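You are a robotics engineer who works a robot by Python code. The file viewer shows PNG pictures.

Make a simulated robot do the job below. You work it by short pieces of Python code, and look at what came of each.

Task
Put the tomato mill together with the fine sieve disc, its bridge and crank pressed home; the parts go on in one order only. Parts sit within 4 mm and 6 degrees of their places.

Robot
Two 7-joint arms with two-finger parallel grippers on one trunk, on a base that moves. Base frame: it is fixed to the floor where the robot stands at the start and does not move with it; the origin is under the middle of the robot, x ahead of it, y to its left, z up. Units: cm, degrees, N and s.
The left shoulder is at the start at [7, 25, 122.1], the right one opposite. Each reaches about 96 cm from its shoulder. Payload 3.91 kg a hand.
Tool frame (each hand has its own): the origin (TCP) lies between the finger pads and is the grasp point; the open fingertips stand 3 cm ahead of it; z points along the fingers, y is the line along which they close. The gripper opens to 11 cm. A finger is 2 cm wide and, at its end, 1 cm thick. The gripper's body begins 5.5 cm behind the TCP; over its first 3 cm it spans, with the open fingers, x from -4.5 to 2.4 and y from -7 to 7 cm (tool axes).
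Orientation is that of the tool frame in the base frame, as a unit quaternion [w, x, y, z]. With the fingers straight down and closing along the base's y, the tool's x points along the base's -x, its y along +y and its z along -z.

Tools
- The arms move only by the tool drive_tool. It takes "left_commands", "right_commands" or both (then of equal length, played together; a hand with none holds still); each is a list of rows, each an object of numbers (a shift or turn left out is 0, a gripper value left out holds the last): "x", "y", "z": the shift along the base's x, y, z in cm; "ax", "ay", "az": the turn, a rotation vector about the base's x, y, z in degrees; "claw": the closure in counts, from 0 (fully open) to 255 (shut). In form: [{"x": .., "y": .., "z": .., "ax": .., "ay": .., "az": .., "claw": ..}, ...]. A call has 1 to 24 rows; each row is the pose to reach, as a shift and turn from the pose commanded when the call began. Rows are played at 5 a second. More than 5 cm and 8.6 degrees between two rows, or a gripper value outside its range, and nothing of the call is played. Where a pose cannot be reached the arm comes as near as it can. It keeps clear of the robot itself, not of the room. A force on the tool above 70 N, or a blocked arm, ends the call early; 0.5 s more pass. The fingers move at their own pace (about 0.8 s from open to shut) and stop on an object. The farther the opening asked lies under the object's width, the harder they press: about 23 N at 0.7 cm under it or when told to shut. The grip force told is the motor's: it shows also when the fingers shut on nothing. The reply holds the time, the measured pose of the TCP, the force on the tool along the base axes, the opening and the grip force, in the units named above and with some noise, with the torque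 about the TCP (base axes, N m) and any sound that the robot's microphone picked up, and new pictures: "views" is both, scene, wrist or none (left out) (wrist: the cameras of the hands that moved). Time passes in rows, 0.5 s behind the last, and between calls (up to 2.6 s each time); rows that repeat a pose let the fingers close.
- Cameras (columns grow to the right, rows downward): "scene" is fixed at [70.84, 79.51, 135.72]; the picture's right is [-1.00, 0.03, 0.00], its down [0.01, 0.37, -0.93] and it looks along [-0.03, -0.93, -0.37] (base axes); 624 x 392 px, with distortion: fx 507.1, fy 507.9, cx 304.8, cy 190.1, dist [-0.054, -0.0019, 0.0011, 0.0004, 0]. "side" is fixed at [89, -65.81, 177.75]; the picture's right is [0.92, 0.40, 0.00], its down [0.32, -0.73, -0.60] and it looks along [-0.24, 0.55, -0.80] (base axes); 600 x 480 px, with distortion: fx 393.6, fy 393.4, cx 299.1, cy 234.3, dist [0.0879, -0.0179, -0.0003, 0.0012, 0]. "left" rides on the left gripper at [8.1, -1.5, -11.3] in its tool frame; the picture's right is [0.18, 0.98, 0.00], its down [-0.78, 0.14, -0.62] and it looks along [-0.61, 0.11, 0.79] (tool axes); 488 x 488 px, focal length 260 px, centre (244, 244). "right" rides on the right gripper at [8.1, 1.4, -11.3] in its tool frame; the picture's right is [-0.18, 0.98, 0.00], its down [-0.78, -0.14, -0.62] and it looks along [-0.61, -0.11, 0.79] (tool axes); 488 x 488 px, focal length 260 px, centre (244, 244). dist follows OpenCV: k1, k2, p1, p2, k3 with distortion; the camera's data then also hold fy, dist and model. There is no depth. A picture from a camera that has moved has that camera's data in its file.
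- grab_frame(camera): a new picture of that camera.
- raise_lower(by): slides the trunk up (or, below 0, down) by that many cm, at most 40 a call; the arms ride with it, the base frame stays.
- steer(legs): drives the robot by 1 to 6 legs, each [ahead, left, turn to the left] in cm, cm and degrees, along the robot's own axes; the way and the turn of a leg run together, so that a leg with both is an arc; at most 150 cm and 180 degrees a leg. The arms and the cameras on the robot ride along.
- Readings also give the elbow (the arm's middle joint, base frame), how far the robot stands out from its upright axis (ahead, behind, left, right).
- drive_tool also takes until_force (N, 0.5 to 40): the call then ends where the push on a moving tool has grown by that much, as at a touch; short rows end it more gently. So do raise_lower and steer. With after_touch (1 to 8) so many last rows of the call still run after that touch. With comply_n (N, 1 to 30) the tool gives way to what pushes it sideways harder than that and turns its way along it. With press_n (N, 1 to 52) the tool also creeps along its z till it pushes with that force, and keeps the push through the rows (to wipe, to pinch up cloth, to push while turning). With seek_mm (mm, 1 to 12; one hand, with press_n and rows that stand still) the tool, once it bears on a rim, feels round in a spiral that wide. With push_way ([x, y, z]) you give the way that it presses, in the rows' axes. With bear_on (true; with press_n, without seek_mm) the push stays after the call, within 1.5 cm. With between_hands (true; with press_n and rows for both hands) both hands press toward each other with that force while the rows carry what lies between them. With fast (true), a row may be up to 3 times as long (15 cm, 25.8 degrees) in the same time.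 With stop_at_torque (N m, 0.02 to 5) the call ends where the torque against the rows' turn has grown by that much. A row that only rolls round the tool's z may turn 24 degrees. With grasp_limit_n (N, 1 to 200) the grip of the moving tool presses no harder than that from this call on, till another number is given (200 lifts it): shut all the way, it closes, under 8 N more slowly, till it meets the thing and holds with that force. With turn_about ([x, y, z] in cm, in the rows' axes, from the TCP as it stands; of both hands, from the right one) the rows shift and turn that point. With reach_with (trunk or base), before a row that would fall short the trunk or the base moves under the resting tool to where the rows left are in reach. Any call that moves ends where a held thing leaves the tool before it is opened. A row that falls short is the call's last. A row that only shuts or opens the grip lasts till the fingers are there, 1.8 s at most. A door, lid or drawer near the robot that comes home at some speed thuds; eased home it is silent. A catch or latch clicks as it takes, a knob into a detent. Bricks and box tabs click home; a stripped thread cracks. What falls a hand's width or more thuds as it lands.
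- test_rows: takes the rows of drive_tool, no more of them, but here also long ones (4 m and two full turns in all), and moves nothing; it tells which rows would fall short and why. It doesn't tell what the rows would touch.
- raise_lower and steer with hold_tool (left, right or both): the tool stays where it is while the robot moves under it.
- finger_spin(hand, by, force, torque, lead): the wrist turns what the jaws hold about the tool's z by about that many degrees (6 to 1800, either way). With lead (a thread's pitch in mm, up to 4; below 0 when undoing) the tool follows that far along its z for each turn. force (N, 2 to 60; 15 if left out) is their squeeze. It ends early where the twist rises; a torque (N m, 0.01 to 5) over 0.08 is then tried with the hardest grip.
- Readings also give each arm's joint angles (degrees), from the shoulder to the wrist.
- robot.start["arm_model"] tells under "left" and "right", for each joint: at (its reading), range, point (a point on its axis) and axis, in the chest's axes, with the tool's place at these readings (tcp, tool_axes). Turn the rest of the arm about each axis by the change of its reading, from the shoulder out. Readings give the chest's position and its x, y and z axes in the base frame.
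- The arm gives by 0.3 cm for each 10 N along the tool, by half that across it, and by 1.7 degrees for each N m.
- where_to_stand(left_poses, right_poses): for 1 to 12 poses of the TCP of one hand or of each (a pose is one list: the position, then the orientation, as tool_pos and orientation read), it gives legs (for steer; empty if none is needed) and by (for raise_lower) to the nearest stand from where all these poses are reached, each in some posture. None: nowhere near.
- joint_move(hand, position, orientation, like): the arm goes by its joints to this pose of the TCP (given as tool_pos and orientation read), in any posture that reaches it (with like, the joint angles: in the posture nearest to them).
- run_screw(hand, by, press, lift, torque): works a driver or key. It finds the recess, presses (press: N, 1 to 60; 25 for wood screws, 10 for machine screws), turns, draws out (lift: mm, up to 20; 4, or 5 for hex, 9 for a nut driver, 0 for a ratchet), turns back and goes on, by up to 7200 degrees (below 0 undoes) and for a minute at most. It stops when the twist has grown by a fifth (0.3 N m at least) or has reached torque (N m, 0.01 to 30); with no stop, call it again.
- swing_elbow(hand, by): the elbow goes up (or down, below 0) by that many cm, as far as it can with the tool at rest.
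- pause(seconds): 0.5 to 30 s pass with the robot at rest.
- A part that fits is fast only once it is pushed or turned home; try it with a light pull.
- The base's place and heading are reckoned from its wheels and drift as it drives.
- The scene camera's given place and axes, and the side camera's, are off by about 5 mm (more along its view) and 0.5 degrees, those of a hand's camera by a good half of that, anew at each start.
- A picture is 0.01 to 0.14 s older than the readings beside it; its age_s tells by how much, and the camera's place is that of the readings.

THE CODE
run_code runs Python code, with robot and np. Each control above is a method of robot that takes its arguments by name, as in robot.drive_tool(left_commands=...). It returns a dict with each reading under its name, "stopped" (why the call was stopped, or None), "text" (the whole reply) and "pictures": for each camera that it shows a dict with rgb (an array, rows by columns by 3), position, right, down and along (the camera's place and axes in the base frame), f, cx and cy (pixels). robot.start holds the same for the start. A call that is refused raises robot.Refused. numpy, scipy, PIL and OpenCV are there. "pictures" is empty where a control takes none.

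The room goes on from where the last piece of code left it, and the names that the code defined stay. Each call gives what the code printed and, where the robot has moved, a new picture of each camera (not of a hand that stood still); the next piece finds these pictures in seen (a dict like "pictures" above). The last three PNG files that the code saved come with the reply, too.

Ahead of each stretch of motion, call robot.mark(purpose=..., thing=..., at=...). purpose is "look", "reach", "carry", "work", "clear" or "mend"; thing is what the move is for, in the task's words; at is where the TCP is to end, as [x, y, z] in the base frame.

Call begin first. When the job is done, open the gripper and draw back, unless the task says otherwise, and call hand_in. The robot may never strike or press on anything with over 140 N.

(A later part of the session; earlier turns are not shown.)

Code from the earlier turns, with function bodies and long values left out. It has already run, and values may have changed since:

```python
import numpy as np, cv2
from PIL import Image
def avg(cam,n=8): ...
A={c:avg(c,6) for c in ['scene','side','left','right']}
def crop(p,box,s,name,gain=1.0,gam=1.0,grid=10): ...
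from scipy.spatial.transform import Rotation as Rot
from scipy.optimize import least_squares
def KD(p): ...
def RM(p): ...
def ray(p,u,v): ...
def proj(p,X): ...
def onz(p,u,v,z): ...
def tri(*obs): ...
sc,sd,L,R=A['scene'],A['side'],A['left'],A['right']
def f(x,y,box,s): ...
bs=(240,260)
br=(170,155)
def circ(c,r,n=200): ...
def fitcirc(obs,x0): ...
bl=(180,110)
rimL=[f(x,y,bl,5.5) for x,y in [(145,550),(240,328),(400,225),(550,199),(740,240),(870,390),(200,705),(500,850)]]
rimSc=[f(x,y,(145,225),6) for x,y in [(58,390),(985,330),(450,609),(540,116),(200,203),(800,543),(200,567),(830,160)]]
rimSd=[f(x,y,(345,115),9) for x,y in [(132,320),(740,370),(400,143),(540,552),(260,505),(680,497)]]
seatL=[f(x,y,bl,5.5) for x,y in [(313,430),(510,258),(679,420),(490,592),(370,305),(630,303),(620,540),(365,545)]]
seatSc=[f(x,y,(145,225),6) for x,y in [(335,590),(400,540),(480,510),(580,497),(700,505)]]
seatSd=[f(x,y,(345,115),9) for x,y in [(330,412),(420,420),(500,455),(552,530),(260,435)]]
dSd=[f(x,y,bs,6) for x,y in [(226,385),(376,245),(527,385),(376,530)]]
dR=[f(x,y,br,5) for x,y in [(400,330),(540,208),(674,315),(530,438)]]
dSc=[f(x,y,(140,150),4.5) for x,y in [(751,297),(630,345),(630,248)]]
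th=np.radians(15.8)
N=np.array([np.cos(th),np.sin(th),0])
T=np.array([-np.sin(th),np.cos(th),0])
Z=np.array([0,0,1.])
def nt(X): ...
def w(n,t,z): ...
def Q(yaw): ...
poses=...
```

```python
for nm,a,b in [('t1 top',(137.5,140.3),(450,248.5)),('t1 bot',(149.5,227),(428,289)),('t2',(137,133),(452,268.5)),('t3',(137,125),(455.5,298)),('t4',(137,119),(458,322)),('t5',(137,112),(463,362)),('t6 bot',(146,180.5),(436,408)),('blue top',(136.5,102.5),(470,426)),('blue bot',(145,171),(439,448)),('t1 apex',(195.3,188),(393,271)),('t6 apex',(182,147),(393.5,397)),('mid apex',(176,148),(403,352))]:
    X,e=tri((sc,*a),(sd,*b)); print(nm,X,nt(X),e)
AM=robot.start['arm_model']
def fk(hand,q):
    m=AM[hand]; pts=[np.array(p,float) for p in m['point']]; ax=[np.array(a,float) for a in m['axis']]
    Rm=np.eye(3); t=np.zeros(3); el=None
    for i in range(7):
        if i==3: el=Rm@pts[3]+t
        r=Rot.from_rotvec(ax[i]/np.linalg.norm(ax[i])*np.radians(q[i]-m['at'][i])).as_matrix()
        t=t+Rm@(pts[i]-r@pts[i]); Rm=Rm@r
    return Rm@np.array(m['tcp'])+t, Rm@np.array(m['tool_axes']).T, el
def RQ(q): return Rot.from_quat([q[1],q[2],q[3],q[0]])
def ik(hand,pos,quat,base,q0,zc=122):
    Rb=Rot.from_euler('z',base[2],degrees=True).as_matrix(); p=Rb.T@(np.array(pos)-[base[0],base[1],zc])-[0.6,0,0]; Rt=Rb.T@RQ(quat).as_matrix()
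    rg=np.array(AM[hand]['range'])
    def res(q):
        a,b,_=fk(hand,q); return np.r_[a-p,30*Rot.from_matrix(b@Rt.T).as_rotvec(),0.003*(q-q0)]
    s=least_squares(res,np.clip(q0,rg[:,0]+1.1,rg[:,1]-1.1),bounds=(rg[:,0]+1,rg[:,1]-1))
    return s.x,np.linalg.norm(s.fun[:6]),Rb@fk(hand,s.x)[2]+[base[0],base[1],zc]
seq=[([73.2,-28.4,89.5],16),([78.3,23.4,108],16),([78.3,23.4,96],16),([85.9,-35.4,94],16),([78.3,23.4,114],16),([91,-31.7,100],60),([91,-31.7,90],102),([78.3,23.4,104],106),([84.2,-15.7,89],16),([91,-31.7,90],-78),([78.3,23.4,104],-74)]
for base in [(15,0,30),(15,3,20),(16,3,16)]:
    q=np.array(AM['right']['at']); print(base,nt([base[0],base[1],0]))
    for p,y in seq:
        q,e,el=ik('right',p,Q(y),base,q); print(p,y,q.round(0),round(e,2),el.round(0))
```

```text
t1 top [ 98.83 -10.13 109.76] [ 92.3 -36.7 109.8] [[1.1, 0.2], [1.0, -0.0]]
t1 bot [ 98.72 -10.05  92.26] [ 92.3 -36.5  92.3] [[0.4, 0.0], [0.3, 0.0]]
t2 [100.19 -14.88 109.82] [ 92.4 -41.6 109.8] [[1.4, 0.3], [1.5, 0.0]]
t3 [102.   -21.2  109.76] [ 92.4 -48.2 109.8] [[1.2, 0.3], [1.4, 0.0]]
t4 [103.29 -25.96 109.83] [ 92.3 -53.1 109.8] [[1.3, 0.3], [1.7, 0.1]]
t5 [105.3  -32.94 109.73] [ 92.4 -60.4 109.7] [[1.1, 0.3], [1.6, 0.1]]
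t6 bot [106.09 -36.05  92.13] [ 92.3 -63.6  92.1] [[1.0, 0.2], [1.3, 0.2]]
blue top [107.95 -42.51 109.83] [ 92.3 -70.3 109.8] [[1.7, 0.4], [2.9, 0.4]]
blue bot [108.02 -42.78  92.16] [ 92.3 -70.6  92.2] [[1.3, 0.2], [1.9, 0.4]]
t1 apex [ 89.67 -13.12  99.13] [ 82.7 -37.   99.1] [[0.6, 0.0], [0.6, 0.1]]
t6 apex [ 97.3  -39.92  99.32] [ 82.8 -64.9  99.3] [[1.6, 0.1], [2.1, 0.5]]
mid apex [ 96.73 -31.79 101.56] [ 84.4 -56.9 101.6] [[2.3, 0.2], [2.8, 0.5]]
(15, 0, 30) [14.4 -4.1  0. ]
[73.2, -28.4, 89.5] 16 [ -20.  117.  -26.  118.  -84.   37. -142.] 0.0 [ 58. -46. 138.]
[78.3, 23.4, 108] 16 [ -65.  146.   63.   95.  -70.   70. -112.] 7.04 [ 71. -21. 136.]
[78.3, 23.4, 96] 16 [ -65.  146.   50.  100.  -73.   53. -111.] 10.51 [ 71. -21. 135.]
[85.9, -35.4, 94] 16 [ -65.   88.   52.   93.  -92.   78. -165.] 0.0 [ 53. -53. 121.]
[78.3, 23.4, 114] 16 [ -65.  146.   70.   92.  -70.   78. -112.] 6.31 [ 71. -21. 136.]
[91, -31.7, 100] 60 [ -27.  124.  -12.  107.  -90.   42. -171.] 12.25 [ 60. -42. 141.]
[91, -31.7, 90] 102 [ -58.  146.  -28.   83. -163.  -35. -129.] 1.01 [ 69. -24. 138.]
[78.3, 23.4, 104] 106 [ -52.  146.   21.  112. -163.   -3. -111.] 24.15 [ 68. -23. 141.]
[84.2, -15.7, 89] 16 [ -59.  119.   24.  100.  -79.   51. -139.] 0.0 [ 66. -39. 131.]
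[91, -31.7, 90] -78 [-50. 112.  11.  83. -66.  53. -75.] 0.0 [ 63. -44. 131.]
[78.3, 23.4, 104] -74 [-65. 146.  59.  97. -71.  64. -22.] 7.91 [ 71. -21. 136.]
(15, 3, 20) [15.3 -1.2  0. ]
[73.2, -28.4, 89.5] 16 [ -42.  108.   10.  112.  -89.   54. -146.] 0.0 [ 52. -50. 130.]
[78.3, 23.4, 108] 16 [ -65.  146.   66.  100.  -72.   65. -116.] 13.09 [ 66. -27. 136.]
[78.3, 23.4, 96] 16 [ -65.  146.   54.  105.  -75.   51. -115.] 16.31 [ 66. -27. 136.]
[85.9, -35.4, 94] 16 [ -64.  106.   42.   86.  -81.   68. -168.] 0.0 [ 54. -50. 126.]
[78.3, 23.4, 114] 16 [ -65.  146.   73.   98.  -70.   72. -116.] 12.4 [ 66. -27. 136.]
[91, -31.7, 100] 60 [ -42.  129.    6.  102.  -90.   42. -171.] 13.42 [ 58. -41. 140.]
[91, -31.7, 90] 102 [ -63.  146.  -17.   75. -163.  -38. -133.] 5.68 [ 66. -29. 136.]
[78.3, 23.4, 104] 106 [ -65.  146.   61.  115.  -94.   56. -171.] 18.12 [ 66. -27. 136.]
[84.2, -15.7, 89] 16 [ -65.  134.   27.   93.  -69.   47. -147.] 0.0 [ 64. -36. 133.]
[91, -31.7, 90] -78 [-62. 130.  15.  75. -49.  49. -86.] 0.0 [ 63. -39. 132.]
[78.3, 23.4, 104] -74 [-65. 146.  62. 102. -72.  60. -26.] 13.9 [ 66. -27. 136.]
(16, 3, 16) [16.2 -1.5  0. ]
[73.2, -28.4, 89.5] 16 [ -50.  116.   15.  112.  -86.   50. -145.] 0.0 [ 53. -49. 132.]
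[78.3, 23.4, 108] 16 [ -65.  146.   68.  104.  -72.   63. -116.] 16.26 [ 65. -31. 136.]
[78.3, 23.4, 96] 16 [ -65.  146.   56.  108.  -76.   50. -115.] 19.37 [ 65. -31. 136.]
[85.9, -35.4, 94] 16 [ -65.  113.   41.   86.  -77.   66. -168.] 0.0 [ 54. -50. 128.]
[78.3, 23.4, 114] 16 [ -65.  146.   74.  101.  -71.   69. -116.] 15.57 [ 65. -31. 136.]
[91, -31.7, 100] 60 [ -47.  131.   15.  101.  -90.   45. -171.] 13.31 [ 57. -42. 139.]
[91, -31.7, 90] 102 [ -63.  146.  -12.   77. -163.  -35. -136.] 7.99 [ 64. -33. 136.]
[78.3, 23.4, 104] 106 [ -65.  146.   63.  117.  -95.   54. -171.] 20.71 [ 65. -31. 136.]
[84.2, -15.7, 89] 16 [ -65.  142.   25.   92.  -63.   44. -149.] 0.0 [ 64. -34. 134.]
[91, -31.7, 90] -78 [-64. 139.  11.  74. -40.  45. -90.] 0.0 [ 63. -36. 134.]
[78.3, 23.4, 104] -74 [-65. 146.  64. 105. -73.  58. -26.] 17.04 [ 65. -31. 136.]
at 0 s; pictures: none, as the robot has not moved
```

```python
X,e=tri((sc,183,166.5),(sd,402,298)); print('loop apex',X,nt(X),e)
for uv in [(431,0),(452,240),(483,478)]:
    print([nt(onz(sd,*uv,z)).tolist() for z in (134,145,155)])
# gripper widths in the left picture, on the plane tool x=2.4
def onplane(p,u,v,P0,n):
    o,d=ray(p,u,v); n=np.array(n,float); return o+d*((np.array(P0)-o)@n)/(d@n)
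tcp=np.array(robot.start['left_tool_pos'])
for uv in [(63,253),(409,298),(30,316),(440,356),(2,340),(460,390),(487,440),(0,400)]:
    print(uv,(onplane(L,*uv,tcp-[2.4,0,0],[1,0,0])-tcp).round(1))
rng=np.random.default_rng(0); rg=np.array(AM['right']['range'])
for i in range(25):
    q,e,el=ik('right',[78.3,23.4,100],Q(16),(15,0,25),rng.uniform(rg[:,0],rg[:,1]))
    if e<.1: print(q.round(0),el.round(0))
crop(sd,(300,0,600,480),2.2,'a.png',gam=.9,grid=50)
crop(sd,(300,0,420,130),7,'b.png',gam=.7,grid=20)
```

```text
loop apex [ 93.27 -20.25 101.12] [ 84.2 -44.9 101.1] [[0.8, 0.1], [0.8, 0.1]]
[[84.2, 16.7, 134.0], [80.1, -9.5, 145.0], [76.3, -33.3, 155.0]]
[[83.8, -53.4, 134.0], [79.8, -62.0, 145.0], [76.1, -69.8, 155.0]]
[[83.8, -80.7, 134.0], [79.8, -82.4, 145.0], [76.1, -84.0, 155.0]]
(63, 253) [-2.4 -5.8  5.5]
(409, 298) [-2.4  5.2  5.6]
(30, 316) [-2.4 -5.4  7.7]
(440, 356) [-2.4  5.   7.6]
(2, 340) [-2.4 -5.6  8.3]
(460, 390) [-2.4  5.   8.5]
(487, 440) [-2.4  4.9  9.6]
(0, 400) [-2.4 -4.9  9.4]
[ 117.    2. -145.   76.  140.  -55.   51.] [ 65.  -5. 139.]
[  80.   18.  -79.   76. -101.   96. -114.] [ 70. -13. 116.]
[  96.   17. -105.   76.  -80.   79. -114.] [ 71. -13. 126.]
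[  63.    9.  -48.   76.   51. -114.   57.] [ 66.  -9. 105.]
[  68.   13.  -58.   76.   61. -108.   61.] [ 68. -11. 108.]
[  69.   14.  -61.   76.   64. -107.   62.] [ 68. -11. 109.]
[  64.   11.  -52.   76.   55. -112.   59.] [ 67. -10. 106.]
[  63.    9.  -48.   76.   51. -114.   57.] [ 66.  -9. 105.]
[ 101.   15. -114.   76.  107.  -73.   65.] [ 70. -12. 129.]
[  90.   18.  -96.   76.  -88.   85. -114.] [ 71. -13. 122.]
at 0 s; pictures: a.png, b.png
```

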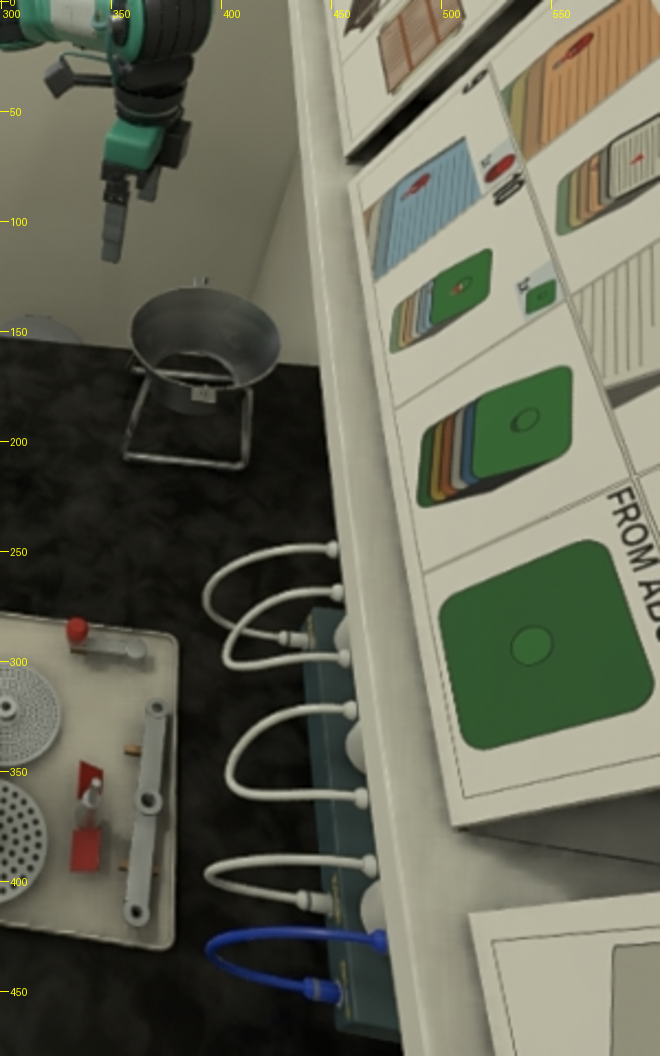

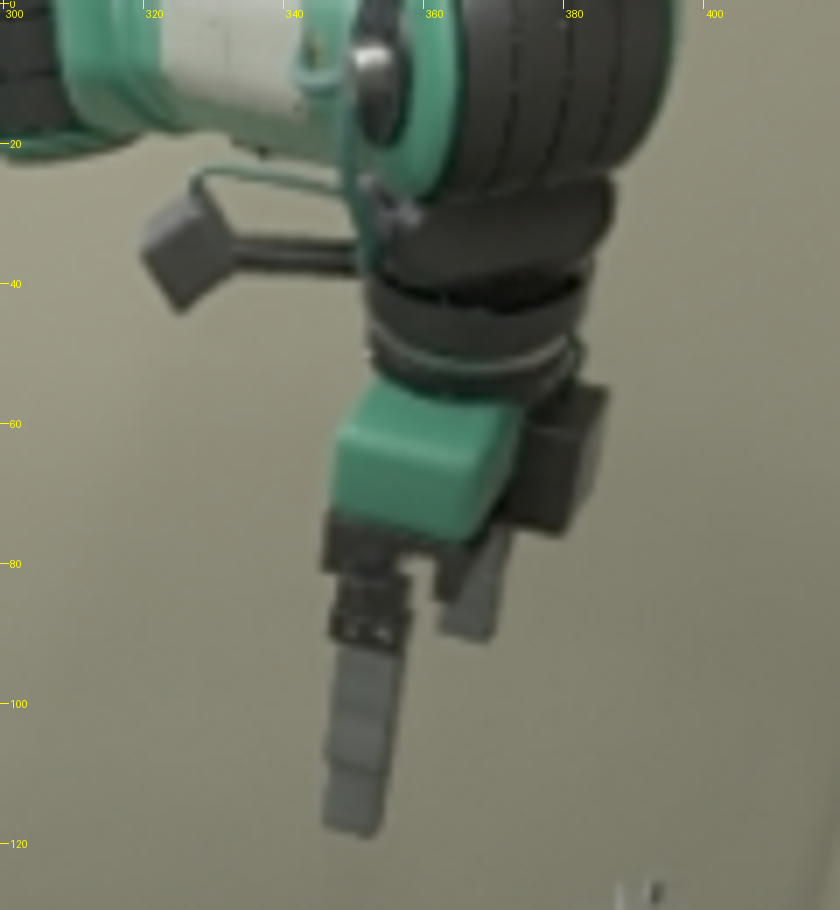

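```python
def ik2(hand,pos,quat,base,q0,ez=122,zc=122):
    Rb=Rot.from_euler('z',base[2],degrees=True).as_matrix(); p=Rb.T@(np.array(pos)-[base[0],base[1],zc])-[0.6,0,0]; Rt=Rb.T@RQ(quat).as_matrix()
    rg=np.array(AM[hand]['range'])
    def res(q):
        a,b,el=fk(hand,q); return np.r_[a-p,30*Rot.from_matrix(b@Rt.T).as_rotvec(),0.02*(el[2]+zc-ez)]
    s=least_squares(res,np.clip(q0,rg[:,0]+1.1,rg[:,1]-1.1),bounds=(rg[:,0]+1,rg[:,1]-1))
    return s.x,np.linalg.norm(s.fun[:6]),Rb@fk(hand,s.x)[2]+[base[0],base[1],zc]
seq=[([67.8,17.1,121.5],0),([73.2,-28.4,89.5],0),([73.2,-28.4,89.5],-30),([78.3,23.4,108],16),([78.3,23.4,96],16),([85.9,-35.4,97],16),([85.9,-35.4,97],-30),([91,-31.7,90],-78),([78.3,23.4,104],-74),([84.2,-15.7,89],16),([78.3,23.4,107],16)]
for n,t,h in [(15,-36,0),(14,-45,5),(14,-50,16),(15,-44,10)]:
    b=w(n,t,0); base=(b[0],b[1],h)
    q=np.array(AM['left']['at']); print(np.round(base,1))
    for p,y in seq:
        q,e,el=ik2('left',p,Q(y),base,q,ez=125); print(p,y,q.round(0),round(e,2),nt(el))
```

```text
[ 24.2 -30.6   0. ]
[67.8, 17.1, 121.5] 0 [ 111.   82.  -83.  112.  -76.  114. -147.] 0.0 [ 45.7  22.2 125. ]
[73.2, -28.4, 89.5] 0 [  96.   17. -118.  106.  -92.   64.  -92.] 0.0 [ 68.  -14.4 125. ]
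[73.2, -28.4, 89.5] -30 [  96.   17. -118.  106.  -92.   64. -122.] 0.0 [ 68.  -14.4 125. ]
[78.3, 23.4, 108] 16 [ 107.   76. -104.   94.  -86.   93. -146.] 0.0 [ 49.3  20.2 125. ]
[78.3, 23.4, 96] 16 [ 108.   74. -123.   94.  -86.   74. -146.] 0.0 [ 50.4  19.5 125. ]
[85.9, -35.4, 97] 16 [  95.    7. -107.   78.  -81.   75.  -95.] 0.0 [ 67.2 -21.7 125. ]
[85.9, -35.4, 97] -30 [  95.    7. -107.   78.  -81.   75. -141.] 0.0 [ 67.2 -21.7 125. ]
[91, -31.7, 90] -78 [  98.    7. -123.   84.  -90.   58. -171.] 8.57 [ 67.1 -21.4 126.4]
[78.3, 23.4, 104] -74 [ 127.   63. -146.  121. -111.   68. -171.] 21.87 [ 53.3  15.7 132.4]
[84.2, -15.7, 89] 16 [  96.   29. -121.   94.  -86.   62. -102.] 0.0 [ 67.3  -6.1 125. ]
[78.3, 23.4, 107] 16 [ 107.   76. -106.   95.  -86.   91. -146.] 0.0 [ 49.3  20.2 125. ]
[ 25.7 -39.5   5. ]
[67.8, 17.1, 121.5] 0 [ 110.   80.  -85.  102.  -81.  114. -162.] 0.0 [ 40.3  15.3 125.2]
[73.2, -28.4, 89.5] 0 [  96.   24. -119.  111.  -94.   64.  -99.] 0.0 [ 64.3 -14.  125. ]
[73.2, -28.4, 89.5] -30 [  96.   24. -119.  111.  -94.   64. -129.] 0.0 [ 64.3 -14.  125. ]
[78.3, 23.4, 108] 16 [ 103.   72. -101.   82.  -86.   93. -159.] 0.0 [ 45.9  12.5 125. ]
[78.3, 23.4, 96] 16 [ 105.   70. -121.   82.  -82.   74. -160.] 0.0 [ 47.   11.8 125. ]
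[85.9, -35.4, 97] 16 [  95.   13. -106.   85.  -83.   76.  -98.] 0.0 [ 65.  -22.2 125. ]
[85.9, -35.4, 97] -30 [  95.   13. -106.   85.  -83.   76. -144.] 0.0 [ 65.  -22.2 125. ]
[91, -31.7, 90] -78 [ 104.    7. -132.   91.  -90.   48. -171.] 9.49 [ 64.1 -25.4 130.4]
[78.3, 23.4, 104] -74 [ 123.   62. -146.  114. -120.   63. -171.] 25.81 [ 48.7   9.4 131.3]
[84.2, -15.7, 89] 16 [  96.   33. -121.   94.  -86.   62. -111.] 0.0 [ 62.6  -7.9 125. ]
[78.3, 23.4, 107] 16 [ 104.   72. -102.   82.  -86.   91. -159.] 0.0 [ 45.8  12.5 125. ]
[ 27.1 -44.3  16. ]
[67.8, 17.1, 121.5] 0 [  99.   66.  -74.   91.  -86.  114. -170.] 0.0 [ 38.1  10.9 125.3]
[73.2, -28.4, 89.5] 0 [  96.   18. -118.  107.  -92.   64. -108.] 0.0 [ 58.9 -14.2 125. ]
[73.2, -28.4, 89.5] -30 [  96.   18. -118.  107.  -92.   64. -138.] 0.0 [ 58.9 -14.2 125. ]
[78.3, 23.4, 108] 16 [  97.   55.  -95.   68.  -87.   93. -168.] 0.0 [ 44.6   6.9 125. ]
[78.3, 23.4, 96] 16 [  99.   53. -117.   67.  -77.   74. -169.] 0.0 [ 45.8   6.  125. ]
[85.9, -35.4, 97] 16 [  95.    4. -106.   80.  -82.   75. -106.] 0.0 [ 60.4 -23.6 125. ]
[85.9, -35.4, 97] -30 [  95.    4. -106.   80.  -82.   75. -152.] 0.0 [ 60.4 -23.6 125. ]
[91, -31.7, 90] -78 [ 107.   -4. -137.   90.  -90.   40. -171.] 11.59 [ 58.9 -28.7 132.5]
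[78.3, 23.4, 104] -74 [ 118.   51. -146.  107. -126.   48. -171.] 26.71 [ 44.    5.6 132.9]
[84.2, -15.7, 89] 16 [  96.   23. -121.   86.  -82.   62. -120.] 0.0 [ 57.8 -10.7 125. ]
[78.3, 23.4, 107] 16 [  97.   55.  -97.   68.  -86.   91. -168.] 0.0 [ 44.5   7.  125. ]
[ 26.4 -38.3  10. ]
[67.8, 17.1, 121.5] 0 [ 101.   73.  -76.  101.  -81.  114. -159.] 0.0 [ 41.   16.4 125.2]
[73.2, -28.4, 89.5] 0 [  96.   16. -118.  107.  -92.   64. -100.] 0.0 [ 63.6 -14.  125. ]
[73.2, -28.4, 89.5] -30 [  96.   16. -118.  107.  -92.   64. -130.] 0.0 [ 63.6 -14.  125. ]
[78.3, 23.4, 108] 16 [ 100.   65.  -97.   81.  -86.   93. -157.] 0.0 [ 46.2  13.5 125. ]
[78.3, 23.4, 96] 16 [ 101.   62. -117.   81.  -82.   74. -158.] 0.0 [ 47.3  12.7 125. ]
[85.9, -35.4, 97] 16 [  95.    5. -106.   80.  -82.   75. -100.] 0.0 [ 63.9 -22.5 125. ]
[85.9, -35.4, 97] -30 [  95.    5. -106.   80.  -82.   75. -146.] 0.0 [ 63.9 -22.5 125. ]
[91, -31.7, 90] -78 [ 102.    1. -130.   88.  -90.   49. -171.] 10.13 [ 63.1 -24.6 129.6]
[78.3, 23.4, 104] -74 [ 122.   55. -146.  114. -119.   58. -171.] 24.56 [ 48.2  10.1 133.4]
[84.2, -15.7, 89] 16 [  96.   25. -120.   91.  -84.   62. -111.] 0.0 [ 62.2  -8.1 125. ]
[78.3, 23.4, 107] 16 [ 100.   65.  -98.   82.  -86.   91. -157.] 0.0 [ 46.2  13.5 125. ]
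at 0 s; pictures: none, as the robot has not moved
```

```python
print([nt(onz(R,250,98,z)).tolist() for z in (0,10,25)])
robot.mark(purpose="reach",thing="fine sieve disc",at=[73.2,-28.4,89.4])
r=robot.steer(legs=[[22.8,-31,0]],hold_tool='left')
print(r['text']); S=r
```

```text
[[50.3, -46.6, 0.0], [48.8, -46.1, 10.0], [46.6, -45.3, 25.0]]
clock: 8.3
left_tool_pos: [67.92, 16.96, 121.54]
left_orientation: [-0.001, 0.002, 1.0, 0.001]
left_force: [0.1, -0.4, 0.5]
left_moment: [-0.01, 0.01, 0.01]
left_finger_gap: 11.01
left_finger_force: 0.1
left_joint angles: [103.1, 80.3, -75.1, 109.2, -78.0, 115.3, -148.1]
left_elbow: [38.64, 32.83, 124.73]
right_tool_pos: [70.95, -62.8, 124.21]
right_orientation: [-0.001, 0.001, 1.0, 0.0]
right_force: [0.3, 0.0, 0.2]
right_moment: [-0.02, -0.02, 0.03]
right_finger_gap: 10.98
right_finger_force: 0.0
right_joint angles: [-20.8, 132.9, 34.2, 111.5, -50.8, 81.4, -140.9]
right_elbow: [41.33, -84.61, 147.77]
trunk travel left (down, up): [-65.5, 28.5]
robot x, y, heading: [22.79, -31.07, -0.3]
stands out: [53.8, 29.0, 71.4, 62.3]
chest position: [22.96, -31.08, 122.06]
chest axes: [[1.0, -0.0037, -0.0024], [0.0037, 1.0, -0.0005], [0.0024, 0.0004, 1.0]]
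at 8 s; pictures: scene, right, side
```

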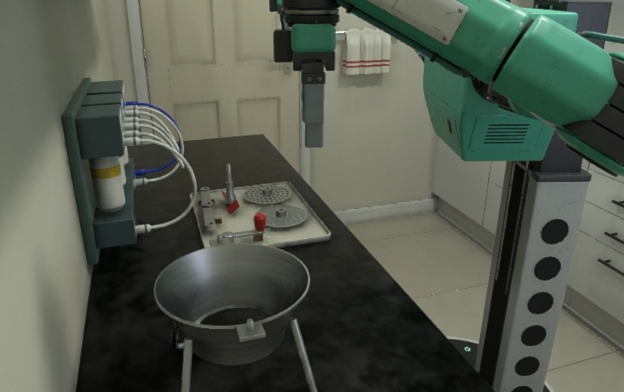

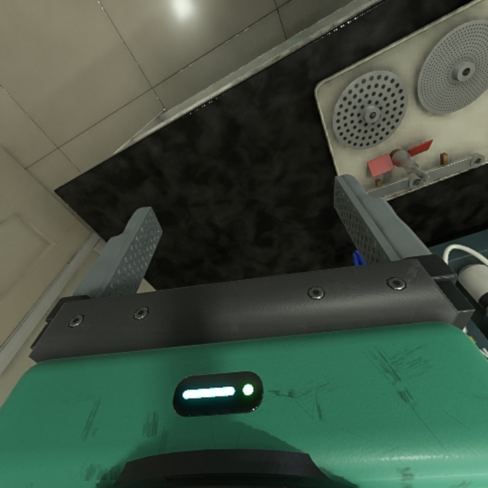

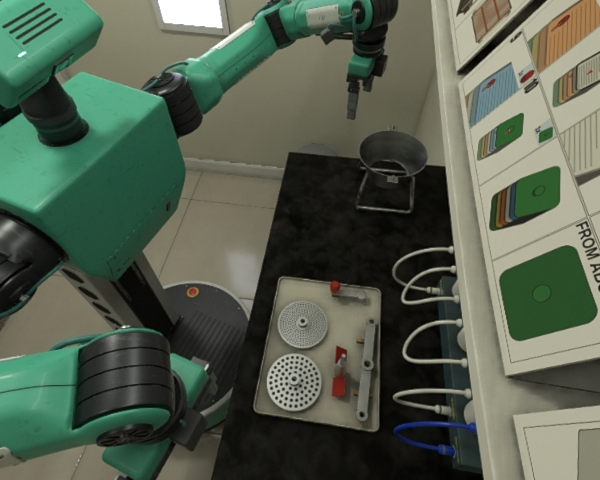

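```python
V={}  # left camera views
V['m0']=avg('left',6); V['R1']=avg('right',6)
from scipy.interpolate import PchipInterpolator
from scipy.spatial.transform import Slerp
def RY(yaw): return RQ(Q(yaw))
def claw(gap): return float(np.clip(255*(1-gap/11.0),0,255))
CMD={'p':np.array(S['left_tool_pos'],float),'R':RQ(S['left_orientation']),'c':0.}
def show(r):
    Rm=RQ(r['left_orientation']); e=(Rm*RY(0).inv()).as_euler('ZYX',degrees=True)
    print('t',r['clock'],'pos',r['left_tool_pos'],'yaw,p,r',e.round(2),'F',r['left_force'],'M',r['left_moment'],'gap',r['left_finger_gap'],'gf',r['left_finger_force'],'\n  q',r['left_joint angles'],'el',r['left_elbow'],'chest',r['chest position'],'stop',r['stopped'])
    known=('clock','left_','right_','trunk','robot x','stands','chest','at ')
    for l in r['text'].split('\n'):
        if not l.startswith(known) or 'mean' in l: print('  >',l)
def rows_for(wps,Rend=None,c=None,step=4.0,astep=7.5,rspan=(0,1),cspan=(0,1),nmin=2):
    pts=np.array([CMD['p']]+[np.array(x,float) for x in wps])
    d=np.r_[0,np.cumsum(np.maximum(np.linalg.norm(np.diff(pts,axis=0),axis=1),1e-4))]; Lh=d[-1]
    fn=PchipInterpolator(d/Lh,pts)
    rv=np.zeros(3) if Rend is None else (Rend*CMD['R'].inv()).as_rotvec(degrees=True)
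    for n in range(nmin,80):
        u=np.arange(n+1)/n; s=0.45*u+0.55*(3*u**2-2*u**3)
        Pp=fn(s); k=np.clip((s-rspan[0])/(rspan[1]-rspan[0]),0,1)
        if np.linalg.norm(np.diff(Pp,axis=0),axis=1).max()<=step and np.diff(k).max()*np.linalg.norm(rv)<=astep: break
    kc=np.clip((s-cspan[0])/(cspan[1]-cspan[0]),0,1)
    rows=[]
    for i in range(1,n+1):
        dp=Pp[i]-CMD['p']; a=rv*k[i]
        row=dict(x=float(dp[0]),y=float(dp[1]),z=float(dp[2]),ax=float(a[0]),ay=float(a[1]),az=float(a[2]))
        if c is not None: row['claw']=float(CMD['c']+(c-CMD['c'])*kc[i])
        rows.append(row)
    return rows
def play(rows,**kw):
    global S
    r=robot.drive_tool(left_commands=rows,**kw); S=r
    l=rows[-1]
    if r['stopped'] or 'press_n' in kw or 'comply_n' in kw:
        CMD['p']=np.array(r['left_tool_pos'],float); CMD['R']=RQ(r['left_orientation'])
    else:
        CMD['p']=CMD['p']+[l.get('x',0),l.get('y',0),l.get('z',0)]
        CMD['R']=Rot.from_rotvec([l.get('ax',0),l.get('ay',0),l.get('az',0)],degrees=True)*CMD['R']
    for x in rows:
        if 'claw' in x: CMD['c']=x['claw']
    show(r); print('  cmd',CMD['p'].round(2)); return r
rows=rows_for([[70.5,-10,111],[73.2,-28.4,96]],RY(16),claw(5.0))
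print(len(rows),robot.test_rows(left_commands=rows)['text'])
robot.mark(purpose="reach",thing="fine sieve disc",at=[73.2,-28.4,89.4])
play(rows)
V['d0']=avg('left',6)
crop(V['d0'],(0,0,488,300),2.4,'a.png',grid=20,gam=.85)
```

```text
17 every row is in reach
t 12.7 pos [73.08, -28.44, 95.88] yaw,p,r [15.87  0.15 -0.21] F [-1.0, 0.2, 0.7] M [-0.03, -0.03, 0.03] gap 5.05 gf 0.1 
  q [83.2, 24.1, -92.4, 107.7, -97.6, 86.7, -79.9] el [66.64, 7.99, 117.22] chest [23.2, -31.21, 121.94] stop None
  > left joints allow a turn about the tool's z of: [90.0, -260.0]
  cmd [ 73.2 -28.4  96. ]
at 13 s; pictures: scene, left, side, a.png
```

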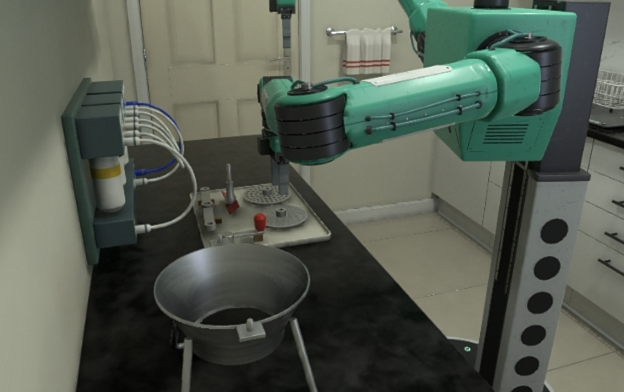

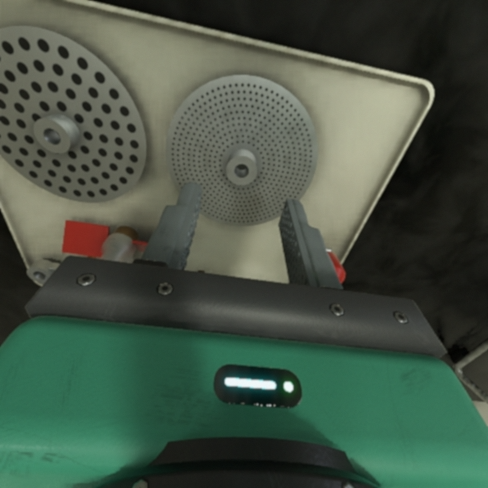

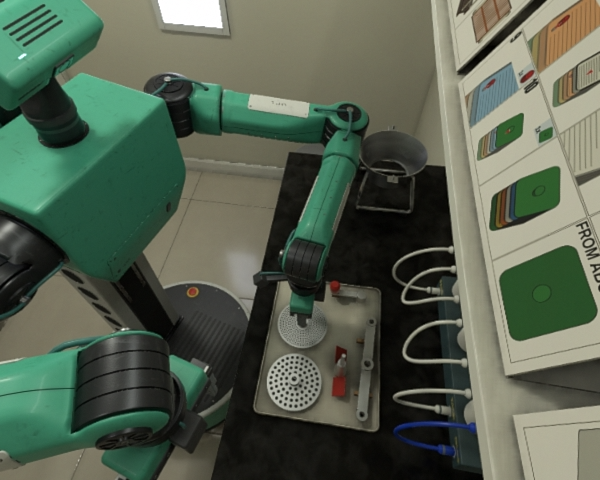

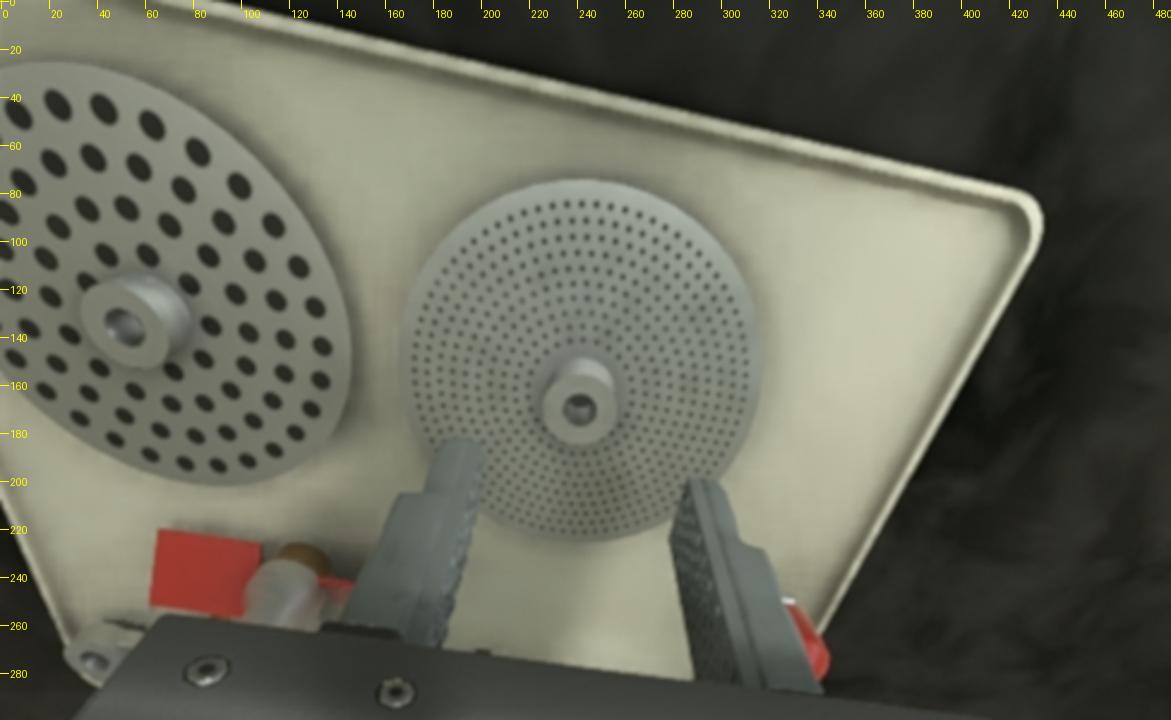

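```python
from PIL import ImageDraw
def over(p,box,s,name,curves=(),pts=(),gam=.8,grid=10):
    crop(p,box,s,name,gam=gam,grid=grid); im=Image.open(name); d=ImageDraw.Draw(im)
    g=lambda q:[((u-box[0]+.5)*s,(v-box[1]+.5)*s) for u,v in q]
    for c in curves: d.line(g(proj(p,c)),fill=(255,0,255),width=1)
    for X in pts:
        (u,v),=g(proj(p,X)); d.line([(u-5,v),(u+5,v)],fill=(0,255,255)); d.line([(u,v-5),(u,v+5)],fill=(0,255,255))
    im.save(name)
def toolpose(p,r): return np.array(r['left_tool_pos'],float),RQ(r['left_orientation']).as_matrix()
p0,R0=toolpose(None,S); p=V['d0']
print('cam in tool',R0.T@(p['position']-p0),RM(p)@R0)
p1,R1=toolpose(None,robot.start); p=robot.start['pictures']['left']
print('cam in tool',R1.T@(p['position']-p1),RM(p)@R1)
CT=R1.T@(p['position']-p1); MT=RM(p)@R1
def intool(p):
    q=dict(p); q['position']=CT; q['right'],q['down'],q['along']=MT; return q
def fing(gap):
    out=[]
    for s in (-1,1):
        y=s*gap/2; out.append([[1,y,0],[1,y,3],[-1,y,3],[-1,y,0]]); out.append([[1,y,3],[1,y+s,3],[1,y+s,0]])
    return out
over(intool(V['d0']),(150,135,330,260),6,'a.png',fing(5.05))
over(intool(V['m0']),(90,160,390,270),4,'b.png',fing(11.0))
print(onz(V['d0'],241,170,87.5))
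print(tri((V['d0'],241,170),(sc,280.5,209),(sd,*f(376,366,bs,6))))
V['sc_d0']=avg('scene',4)
over(V['sc_d0'],(240,140,320,235),10,'c.png',[np.array(c)@R0.T+p0 for c in fing(5.05)])
```

```text
cam in tool [  8.1283212   -1.61698867 -11.36355323] [[ 1.77502686e-01  9.84120297e-01 -1.91469243e-04]
 [-7.75322521e-01  1.39722655e-01 -6.15916040e-01]
 [-6.06108724e-01  1.09475202e-01  7.87811776e-01]]
cam in tool [  8.17276368  -1.49       -11.37367724] [[ 1.78067734e-01  9.84018200e-01  2.53654650e-04]
 [-7.75073615e-01  1.40415972e-01 -6.16071625e-01]
 [-6.06261308e-01  1.09505877e-01  7.87690097e-01]]
[ 73.01626758 -28.92503924  87.5       ]
(array([ 73.29, -28.55,  87.58]), [[2.8, 5.4], [1.3, -0.1], [-0.4, 1.6]])
at 13 s; pictures: a.png, b.png, c.png
```

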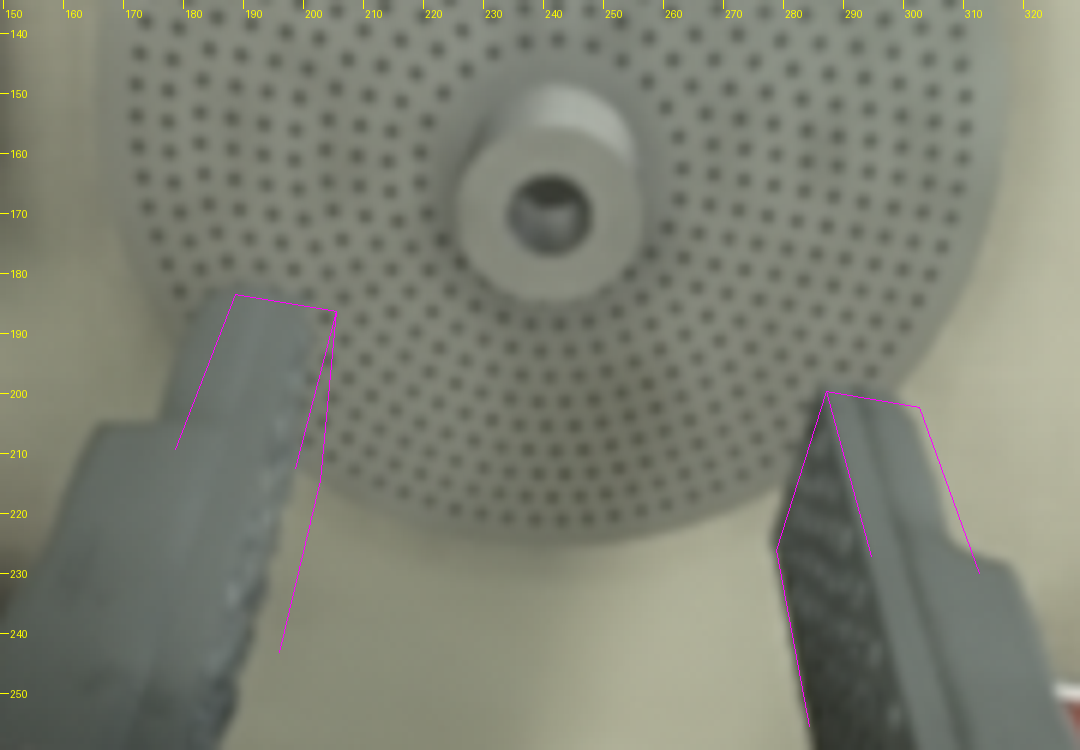

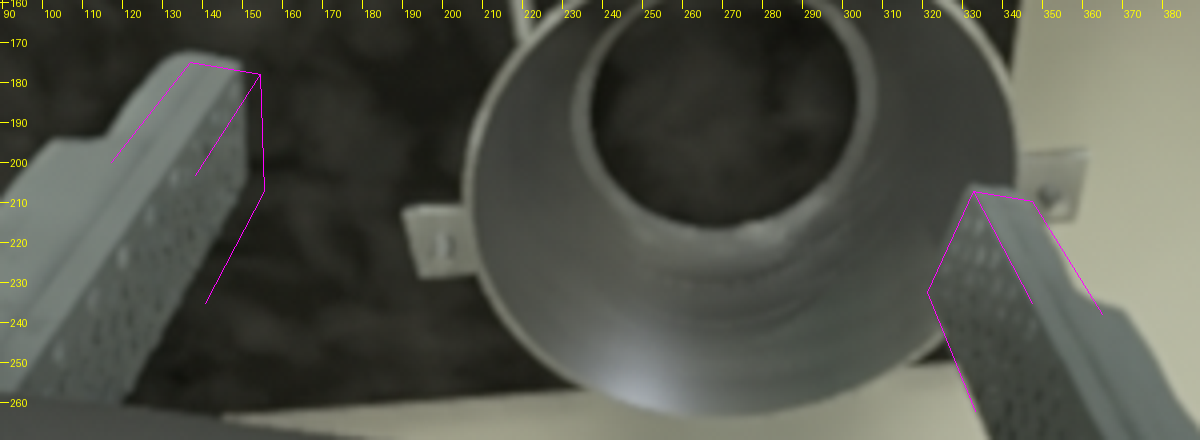

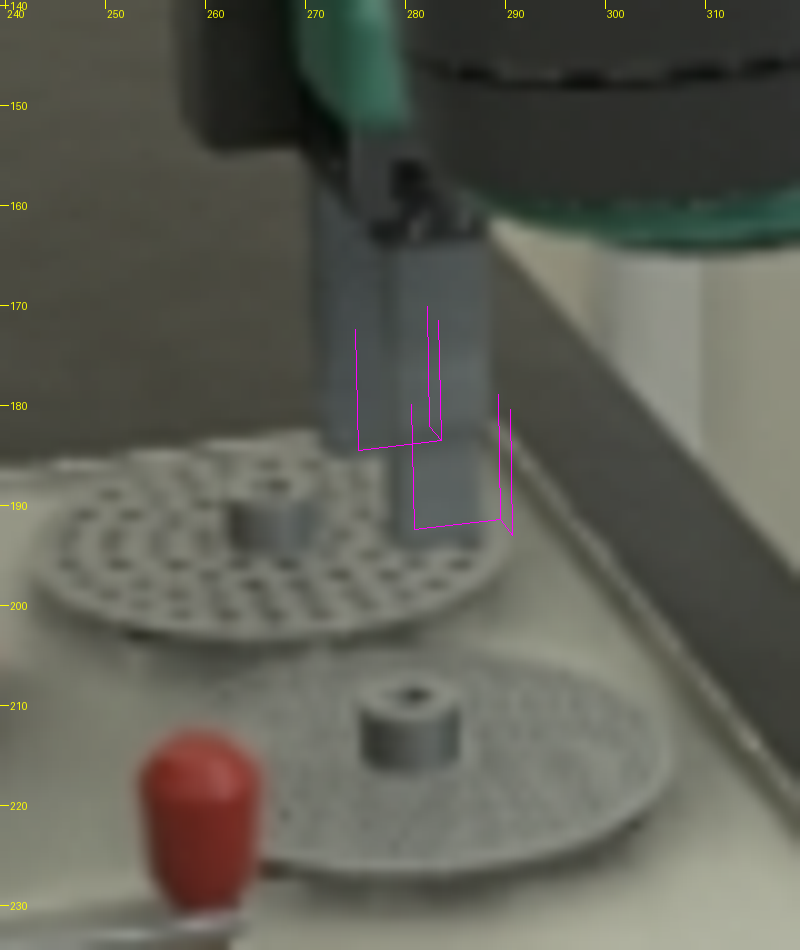

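```python
def avg(cam,n=6):
    ps=[robot.grab_frame(camera=cam)['pictures'][cam] for i in range(n)]
    p=dict(ps[-1]); p['flt']=np.mean([x['rgb'] for x in ps],0); p['rgb']=np.clip(p['flt']+.5,0,255).astype(np.uint8)
    for k in ('position','right','down','along'): p[k]=np.mean([x[k] for x in ps],0)
    p['sd']=np.std([x['position'] for x in ps],0)
    return p
x=avg('left',8); print(x['position'],x['sd'],V['d0']['position']); V['d0']=x
V['sd_d0']=avg('side',4)
crop(V['m0'],(180,190,370,245),6,'a.png',gam=.8)
crop(V['m0'],(0,100,160,215),7,'b.png',gam=.8)
crop(V['R1'],(320,40,488,200),6.5,'c.png',gam=.8)
```

```text
[ 65.72 -32.17 107.27] [1.42108547e-14 7.10542736e-15 0.00000000e+00] [ 65.72 -32.17 107.27]
at 13 s; pictures: a.png, b.png, c.png
```

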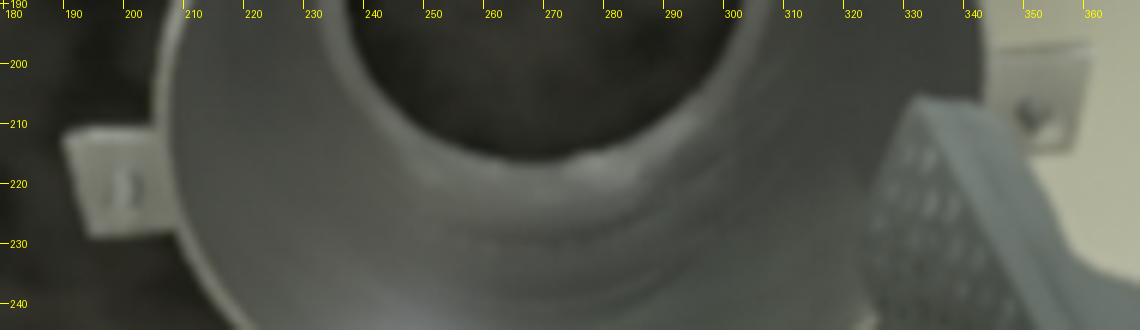

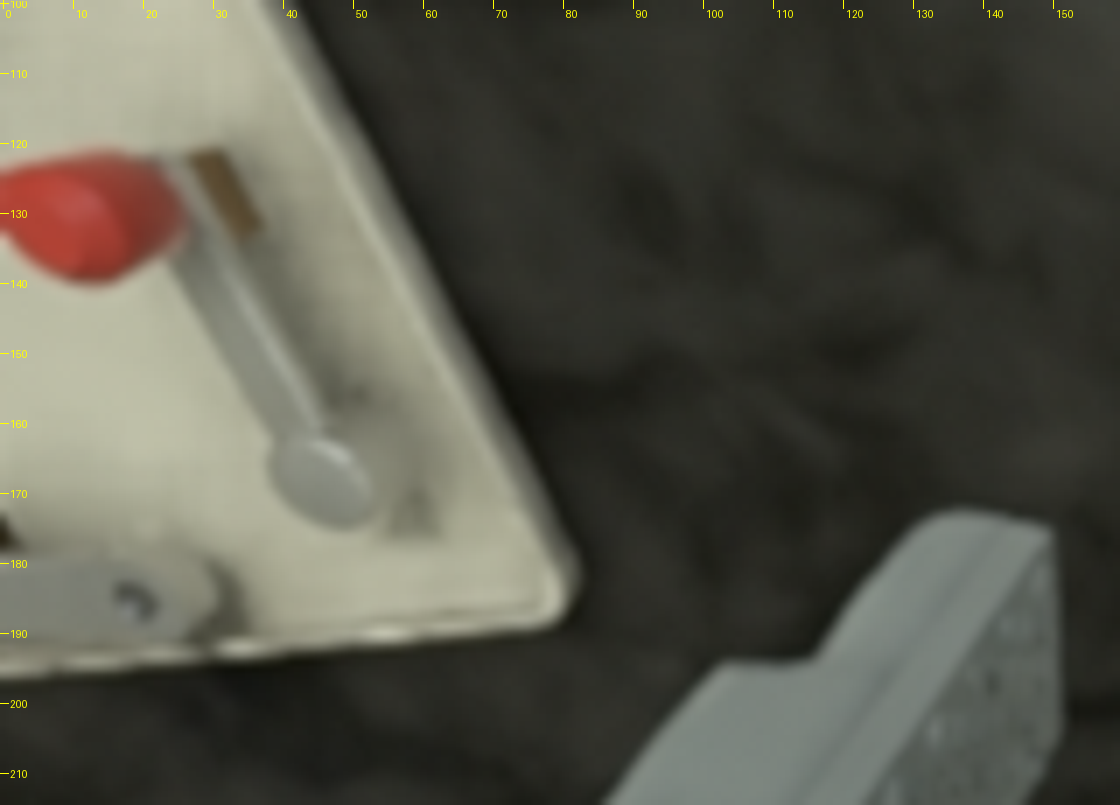

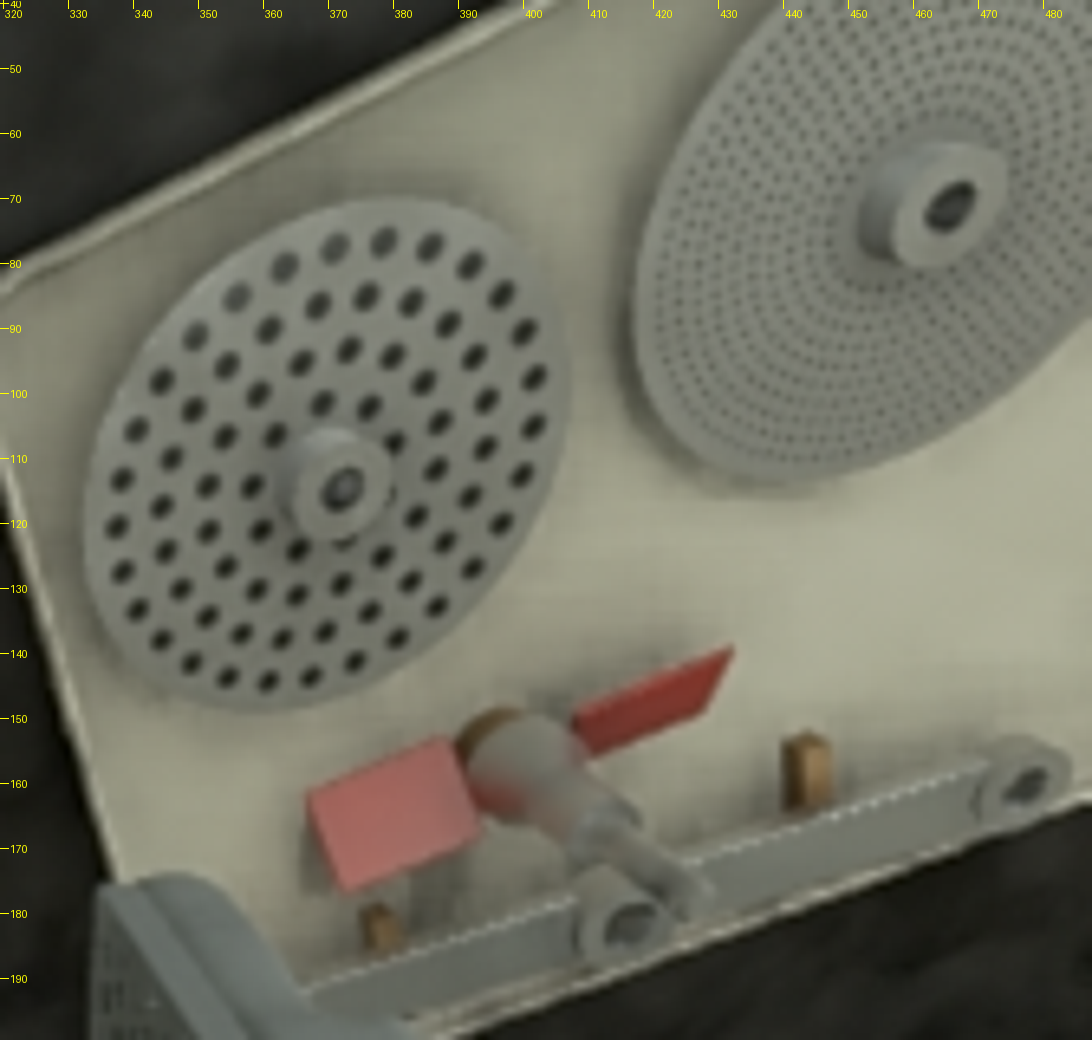

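```python
CT=np.array([8.14,-1.5,-11.35])
V['sc']=sc; V['sd']=sd
def camof(k): return 'sc' if k.startswith('sc') else 'sd' if k.startswith('sd') else 'R' if k.startswith('R') else 'L'
def adj(p,x):
    q=dict(p); M=RM(p); q['position']=np.array(p['position'])+M.T@x[:3]
    q['right'],q['down'],q['along']=Rot.from_rotvec(x[3:6],degrees=True).as_matrix()@M; return q
def tpose(p):
    Rt=RM(p).T@MT; return np.array(p['position'])-Rt@CT,Rt
OBS={'fine':{'d0':(241,170.2),'sc':(280.5,209),'sd':(302.2,320.5),'R1':(465.7,71.3)},
'coarse':{'d0':(51.2,135.8),'sc':(267,188),'sd':(293.7,378),'R1':(372.3,114.5)},
'b-':{'d0':(38.7,275),'sc':(204.3,188.2),'sd':(361.4,414)},
'b+':{'m0':(18.7,185),'sc':(209.3,222.8),'sd':(370.9,321),'R1':(477,160.5)},
'b0':{'sc':(206.3,202.6),'sd':(367,363.2),'R1':(416.7,181.7)},
'ch':{'m0':(45.2,168.2),'sc':(227,233.7),'sd':(361,294.3)},
'bl1':{'d0':(65.5,220),'R1':(366.7,161.5),'sd':(331.4,395.3)},
'bl2':{'d0':(62,251.5),'R1':(372.5,176.5),'sd':(344.2,395.3),'sc':(221,190.7)},
'st':{'sc':(228,163.7),'sd':(343.3,355.1),'R1':(425.5,177)},
'p-':{'m0':(199.7,223),'sc':(219,234.3),'sd':(393,174.5)},
'p+':{'m0':(353,211.5),'sc':(249.5,318.5),'sd':(393,125.3)}}
TOBS=[((1,-5.5,3),(149.7,175)),((-1,-5.5,3),(151.3,205)),((1,5.5,3),(332.8,205.3)),((-1,5.5,3),(321.3,231)),((1,-2.52,3),(201.5,184.3)),((1,2.52,3),(286.5,198.7)),((-1,2.52,3),(277.7,225))]
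FOBS=[('sc','d0',(0,3.35,3),(283.3,194)),('sc','m0',(0,6.35,3),(313.7,147))]
CAL={}
def BA(verbose=True):
    names=list(OBS); cams=['L','sc','sd','R']
    X0=[tri(*[(V[k],*uv) for k,uv in OBS[n].items()])[0] for n in names]
    sig={'L':[.25,.25,.4,.3,.3,.3],'sc':[.6,.6,1,.5,.5,.5],'sd':[.6,.6,1,.5,.5,.5],'R':[.3,.3,.4,.4,.4,.4]}
    lite={k:{a:b for a,b in v.items() if a not in('rgb','flt')} for k,v in V.items()}
    def res(x,pr=False):
        C={c:x[6*i:6*i+6] for i,c in enumerate(cams)}; Xs=x[24:].reshape(-1,3); out=[]; cache={}
        def G(k):
            if k not in cache: cache[k]=adj(lite[k],C[camof(k)])
            return cache[k]
        for n,X in zip(names,Xs):
            es={k:proj(G(k),X)[0]-uv for k,uv in OBS[n].items()}; out+= [e/.6 for e in es.values()]
            if pr: print(n,X.round(2),{k:e.round(1).tolist() for k,e in es.items()})
        q=adj(intool(lite['d0']),C['L'])
        e1=[proj(q,X)[0]-uv for X,uv in TOBS]; out+=[e/1.0 for e in e1]
        e2=[]
        for k,lv,X,uv in FOBS:
            p0,R0=tpose(lite[lv]); e2.append(proj(G(k),p0+R0@X)[0]-uv)
        out+=[e/.7 for e in e2]
        if pr: print(np.round(e1,1).tolist(),np.round(e2,1).tolist()); print({c:C[c].round(2).tolist() for c in cams})
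        out+=[C[c]/sig[c] for c in cams]
        return np.concatenate(out)
    s=least_squares(res,np.r_[np.zeros(24),np.ravel(X0)],loss='soft_l1',f_scale=2)
    res(s.x,verbose)
    for i,c in enumerate(cams): CAL[c]=s.x[6*i:6*i+6]
    return dict(zip(names,s.x[24:].reshape(-1,3)))
PT=BA()
def C(k): return adj(V[k],CAL[camof(k)])
c=PT['fine']
over(C('d0'),(155,65,330,235),5.5,'a.png',[circ(c,1.15),circ(c,.52),circ(c-[0,0,1.4],1.15),circ(c-[0,0,1.4],6.1)])
over(C('sc'),(250,190,315,235),14,'b.png',[circ(c,1.15),circ(c-[0,0,1.4],1.15),circ(c-[0,0,1.4],6.1)])
```

```text
fine [ 73.02 -28.75  87.76] {'d0': [0.1, -0.0], 'sc': [-0.2, -0.2], 'sd': [0.0, -0.2], 'R1': [-0.2, -0.0]}
coarse [ 76.74 -41.99  87.69] {'d0': [-0.0, -0.1], 'sc': [-0.4, 0.1], 'sd': [-0.0, -0.0], 'R1': [0.2, 0.1]}
b- [ 92.73 -42.77  87.62] {'d0': [0.1, -0.0], 'sc': [-0.0, -0.3], 'sd': [-0.0, 0.1]}
b+ [ 88.39 -21.98  87.65] {'m0': [0.0, 0.1], 'sc': [0.1, -0.1], 'sd': [0.2, -0.0], 'R1': [-0.1, -0.2]}
b0 [ 90.62 -32.29  88.03] {'sc': [-0.0, -0.1], 'sd': [0.1, -0.0], 'R1': [-0.1, -0.2]}
ch [ 83.91 -16.08  87.83] {'m0': [-0.2, -0.2], 'sc': [-0.1, 0.2], 'sd': [0.3, -0.2]}
bl1 [ 85.66 -41.43  85.94] {'d0': [-0.0, -0.0], 'R1': [0.0, -0.1], 'sd': [0.2, -0.1]}
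bl2 [ 88.18 -40.75  87.62] {'d0': [0.1, 0.1], 'R1': [-0.3, 0.0], 'sd': [-0.1, -0.2], 'sc': [0.1, -0.0]}
st [ 85.38 -36.02  96.27] {'sc': [0.2, 0.5], 'sd': [-0.5, 0.5], 'R1': [0.4, 0.5]}
p- [ 80.84  13.12 102.43] {'m0': [0.0, 0.9], 'sc': [0.5, 0.2], 'sd': [-0.4, 0.4]}
p+ [ 75.13  33.14 102.45] {'m0': [-0.0, -0.3], 'sc': [-0.2, -0.0], 'sd': [0.1, -0.3]}
[[0.3, 0.0], [-0.0, 0.3], [-0.1, 0.3], [-0.2, 0.7], [0.8, -0.5], [-0.5, -0.9], [-0.3, -0.1]] [[0.1, -0.2], [-0.1, -0.2]]
{'L': [0.19, 0.0, 0.35, 0.17, 0.1, 0.14], 'sc': [0.29, -0.07, 1.1, -0.06, -0.13, 0.01], 'sd': [-0.35, 0.33, -0.32, 0.03, 0.09, 0.18], 'R': [0.05, 0.24, 0.1, 0.29, 0.17, 0.06]}
at 13 s; pictures: a.png, b.png
```

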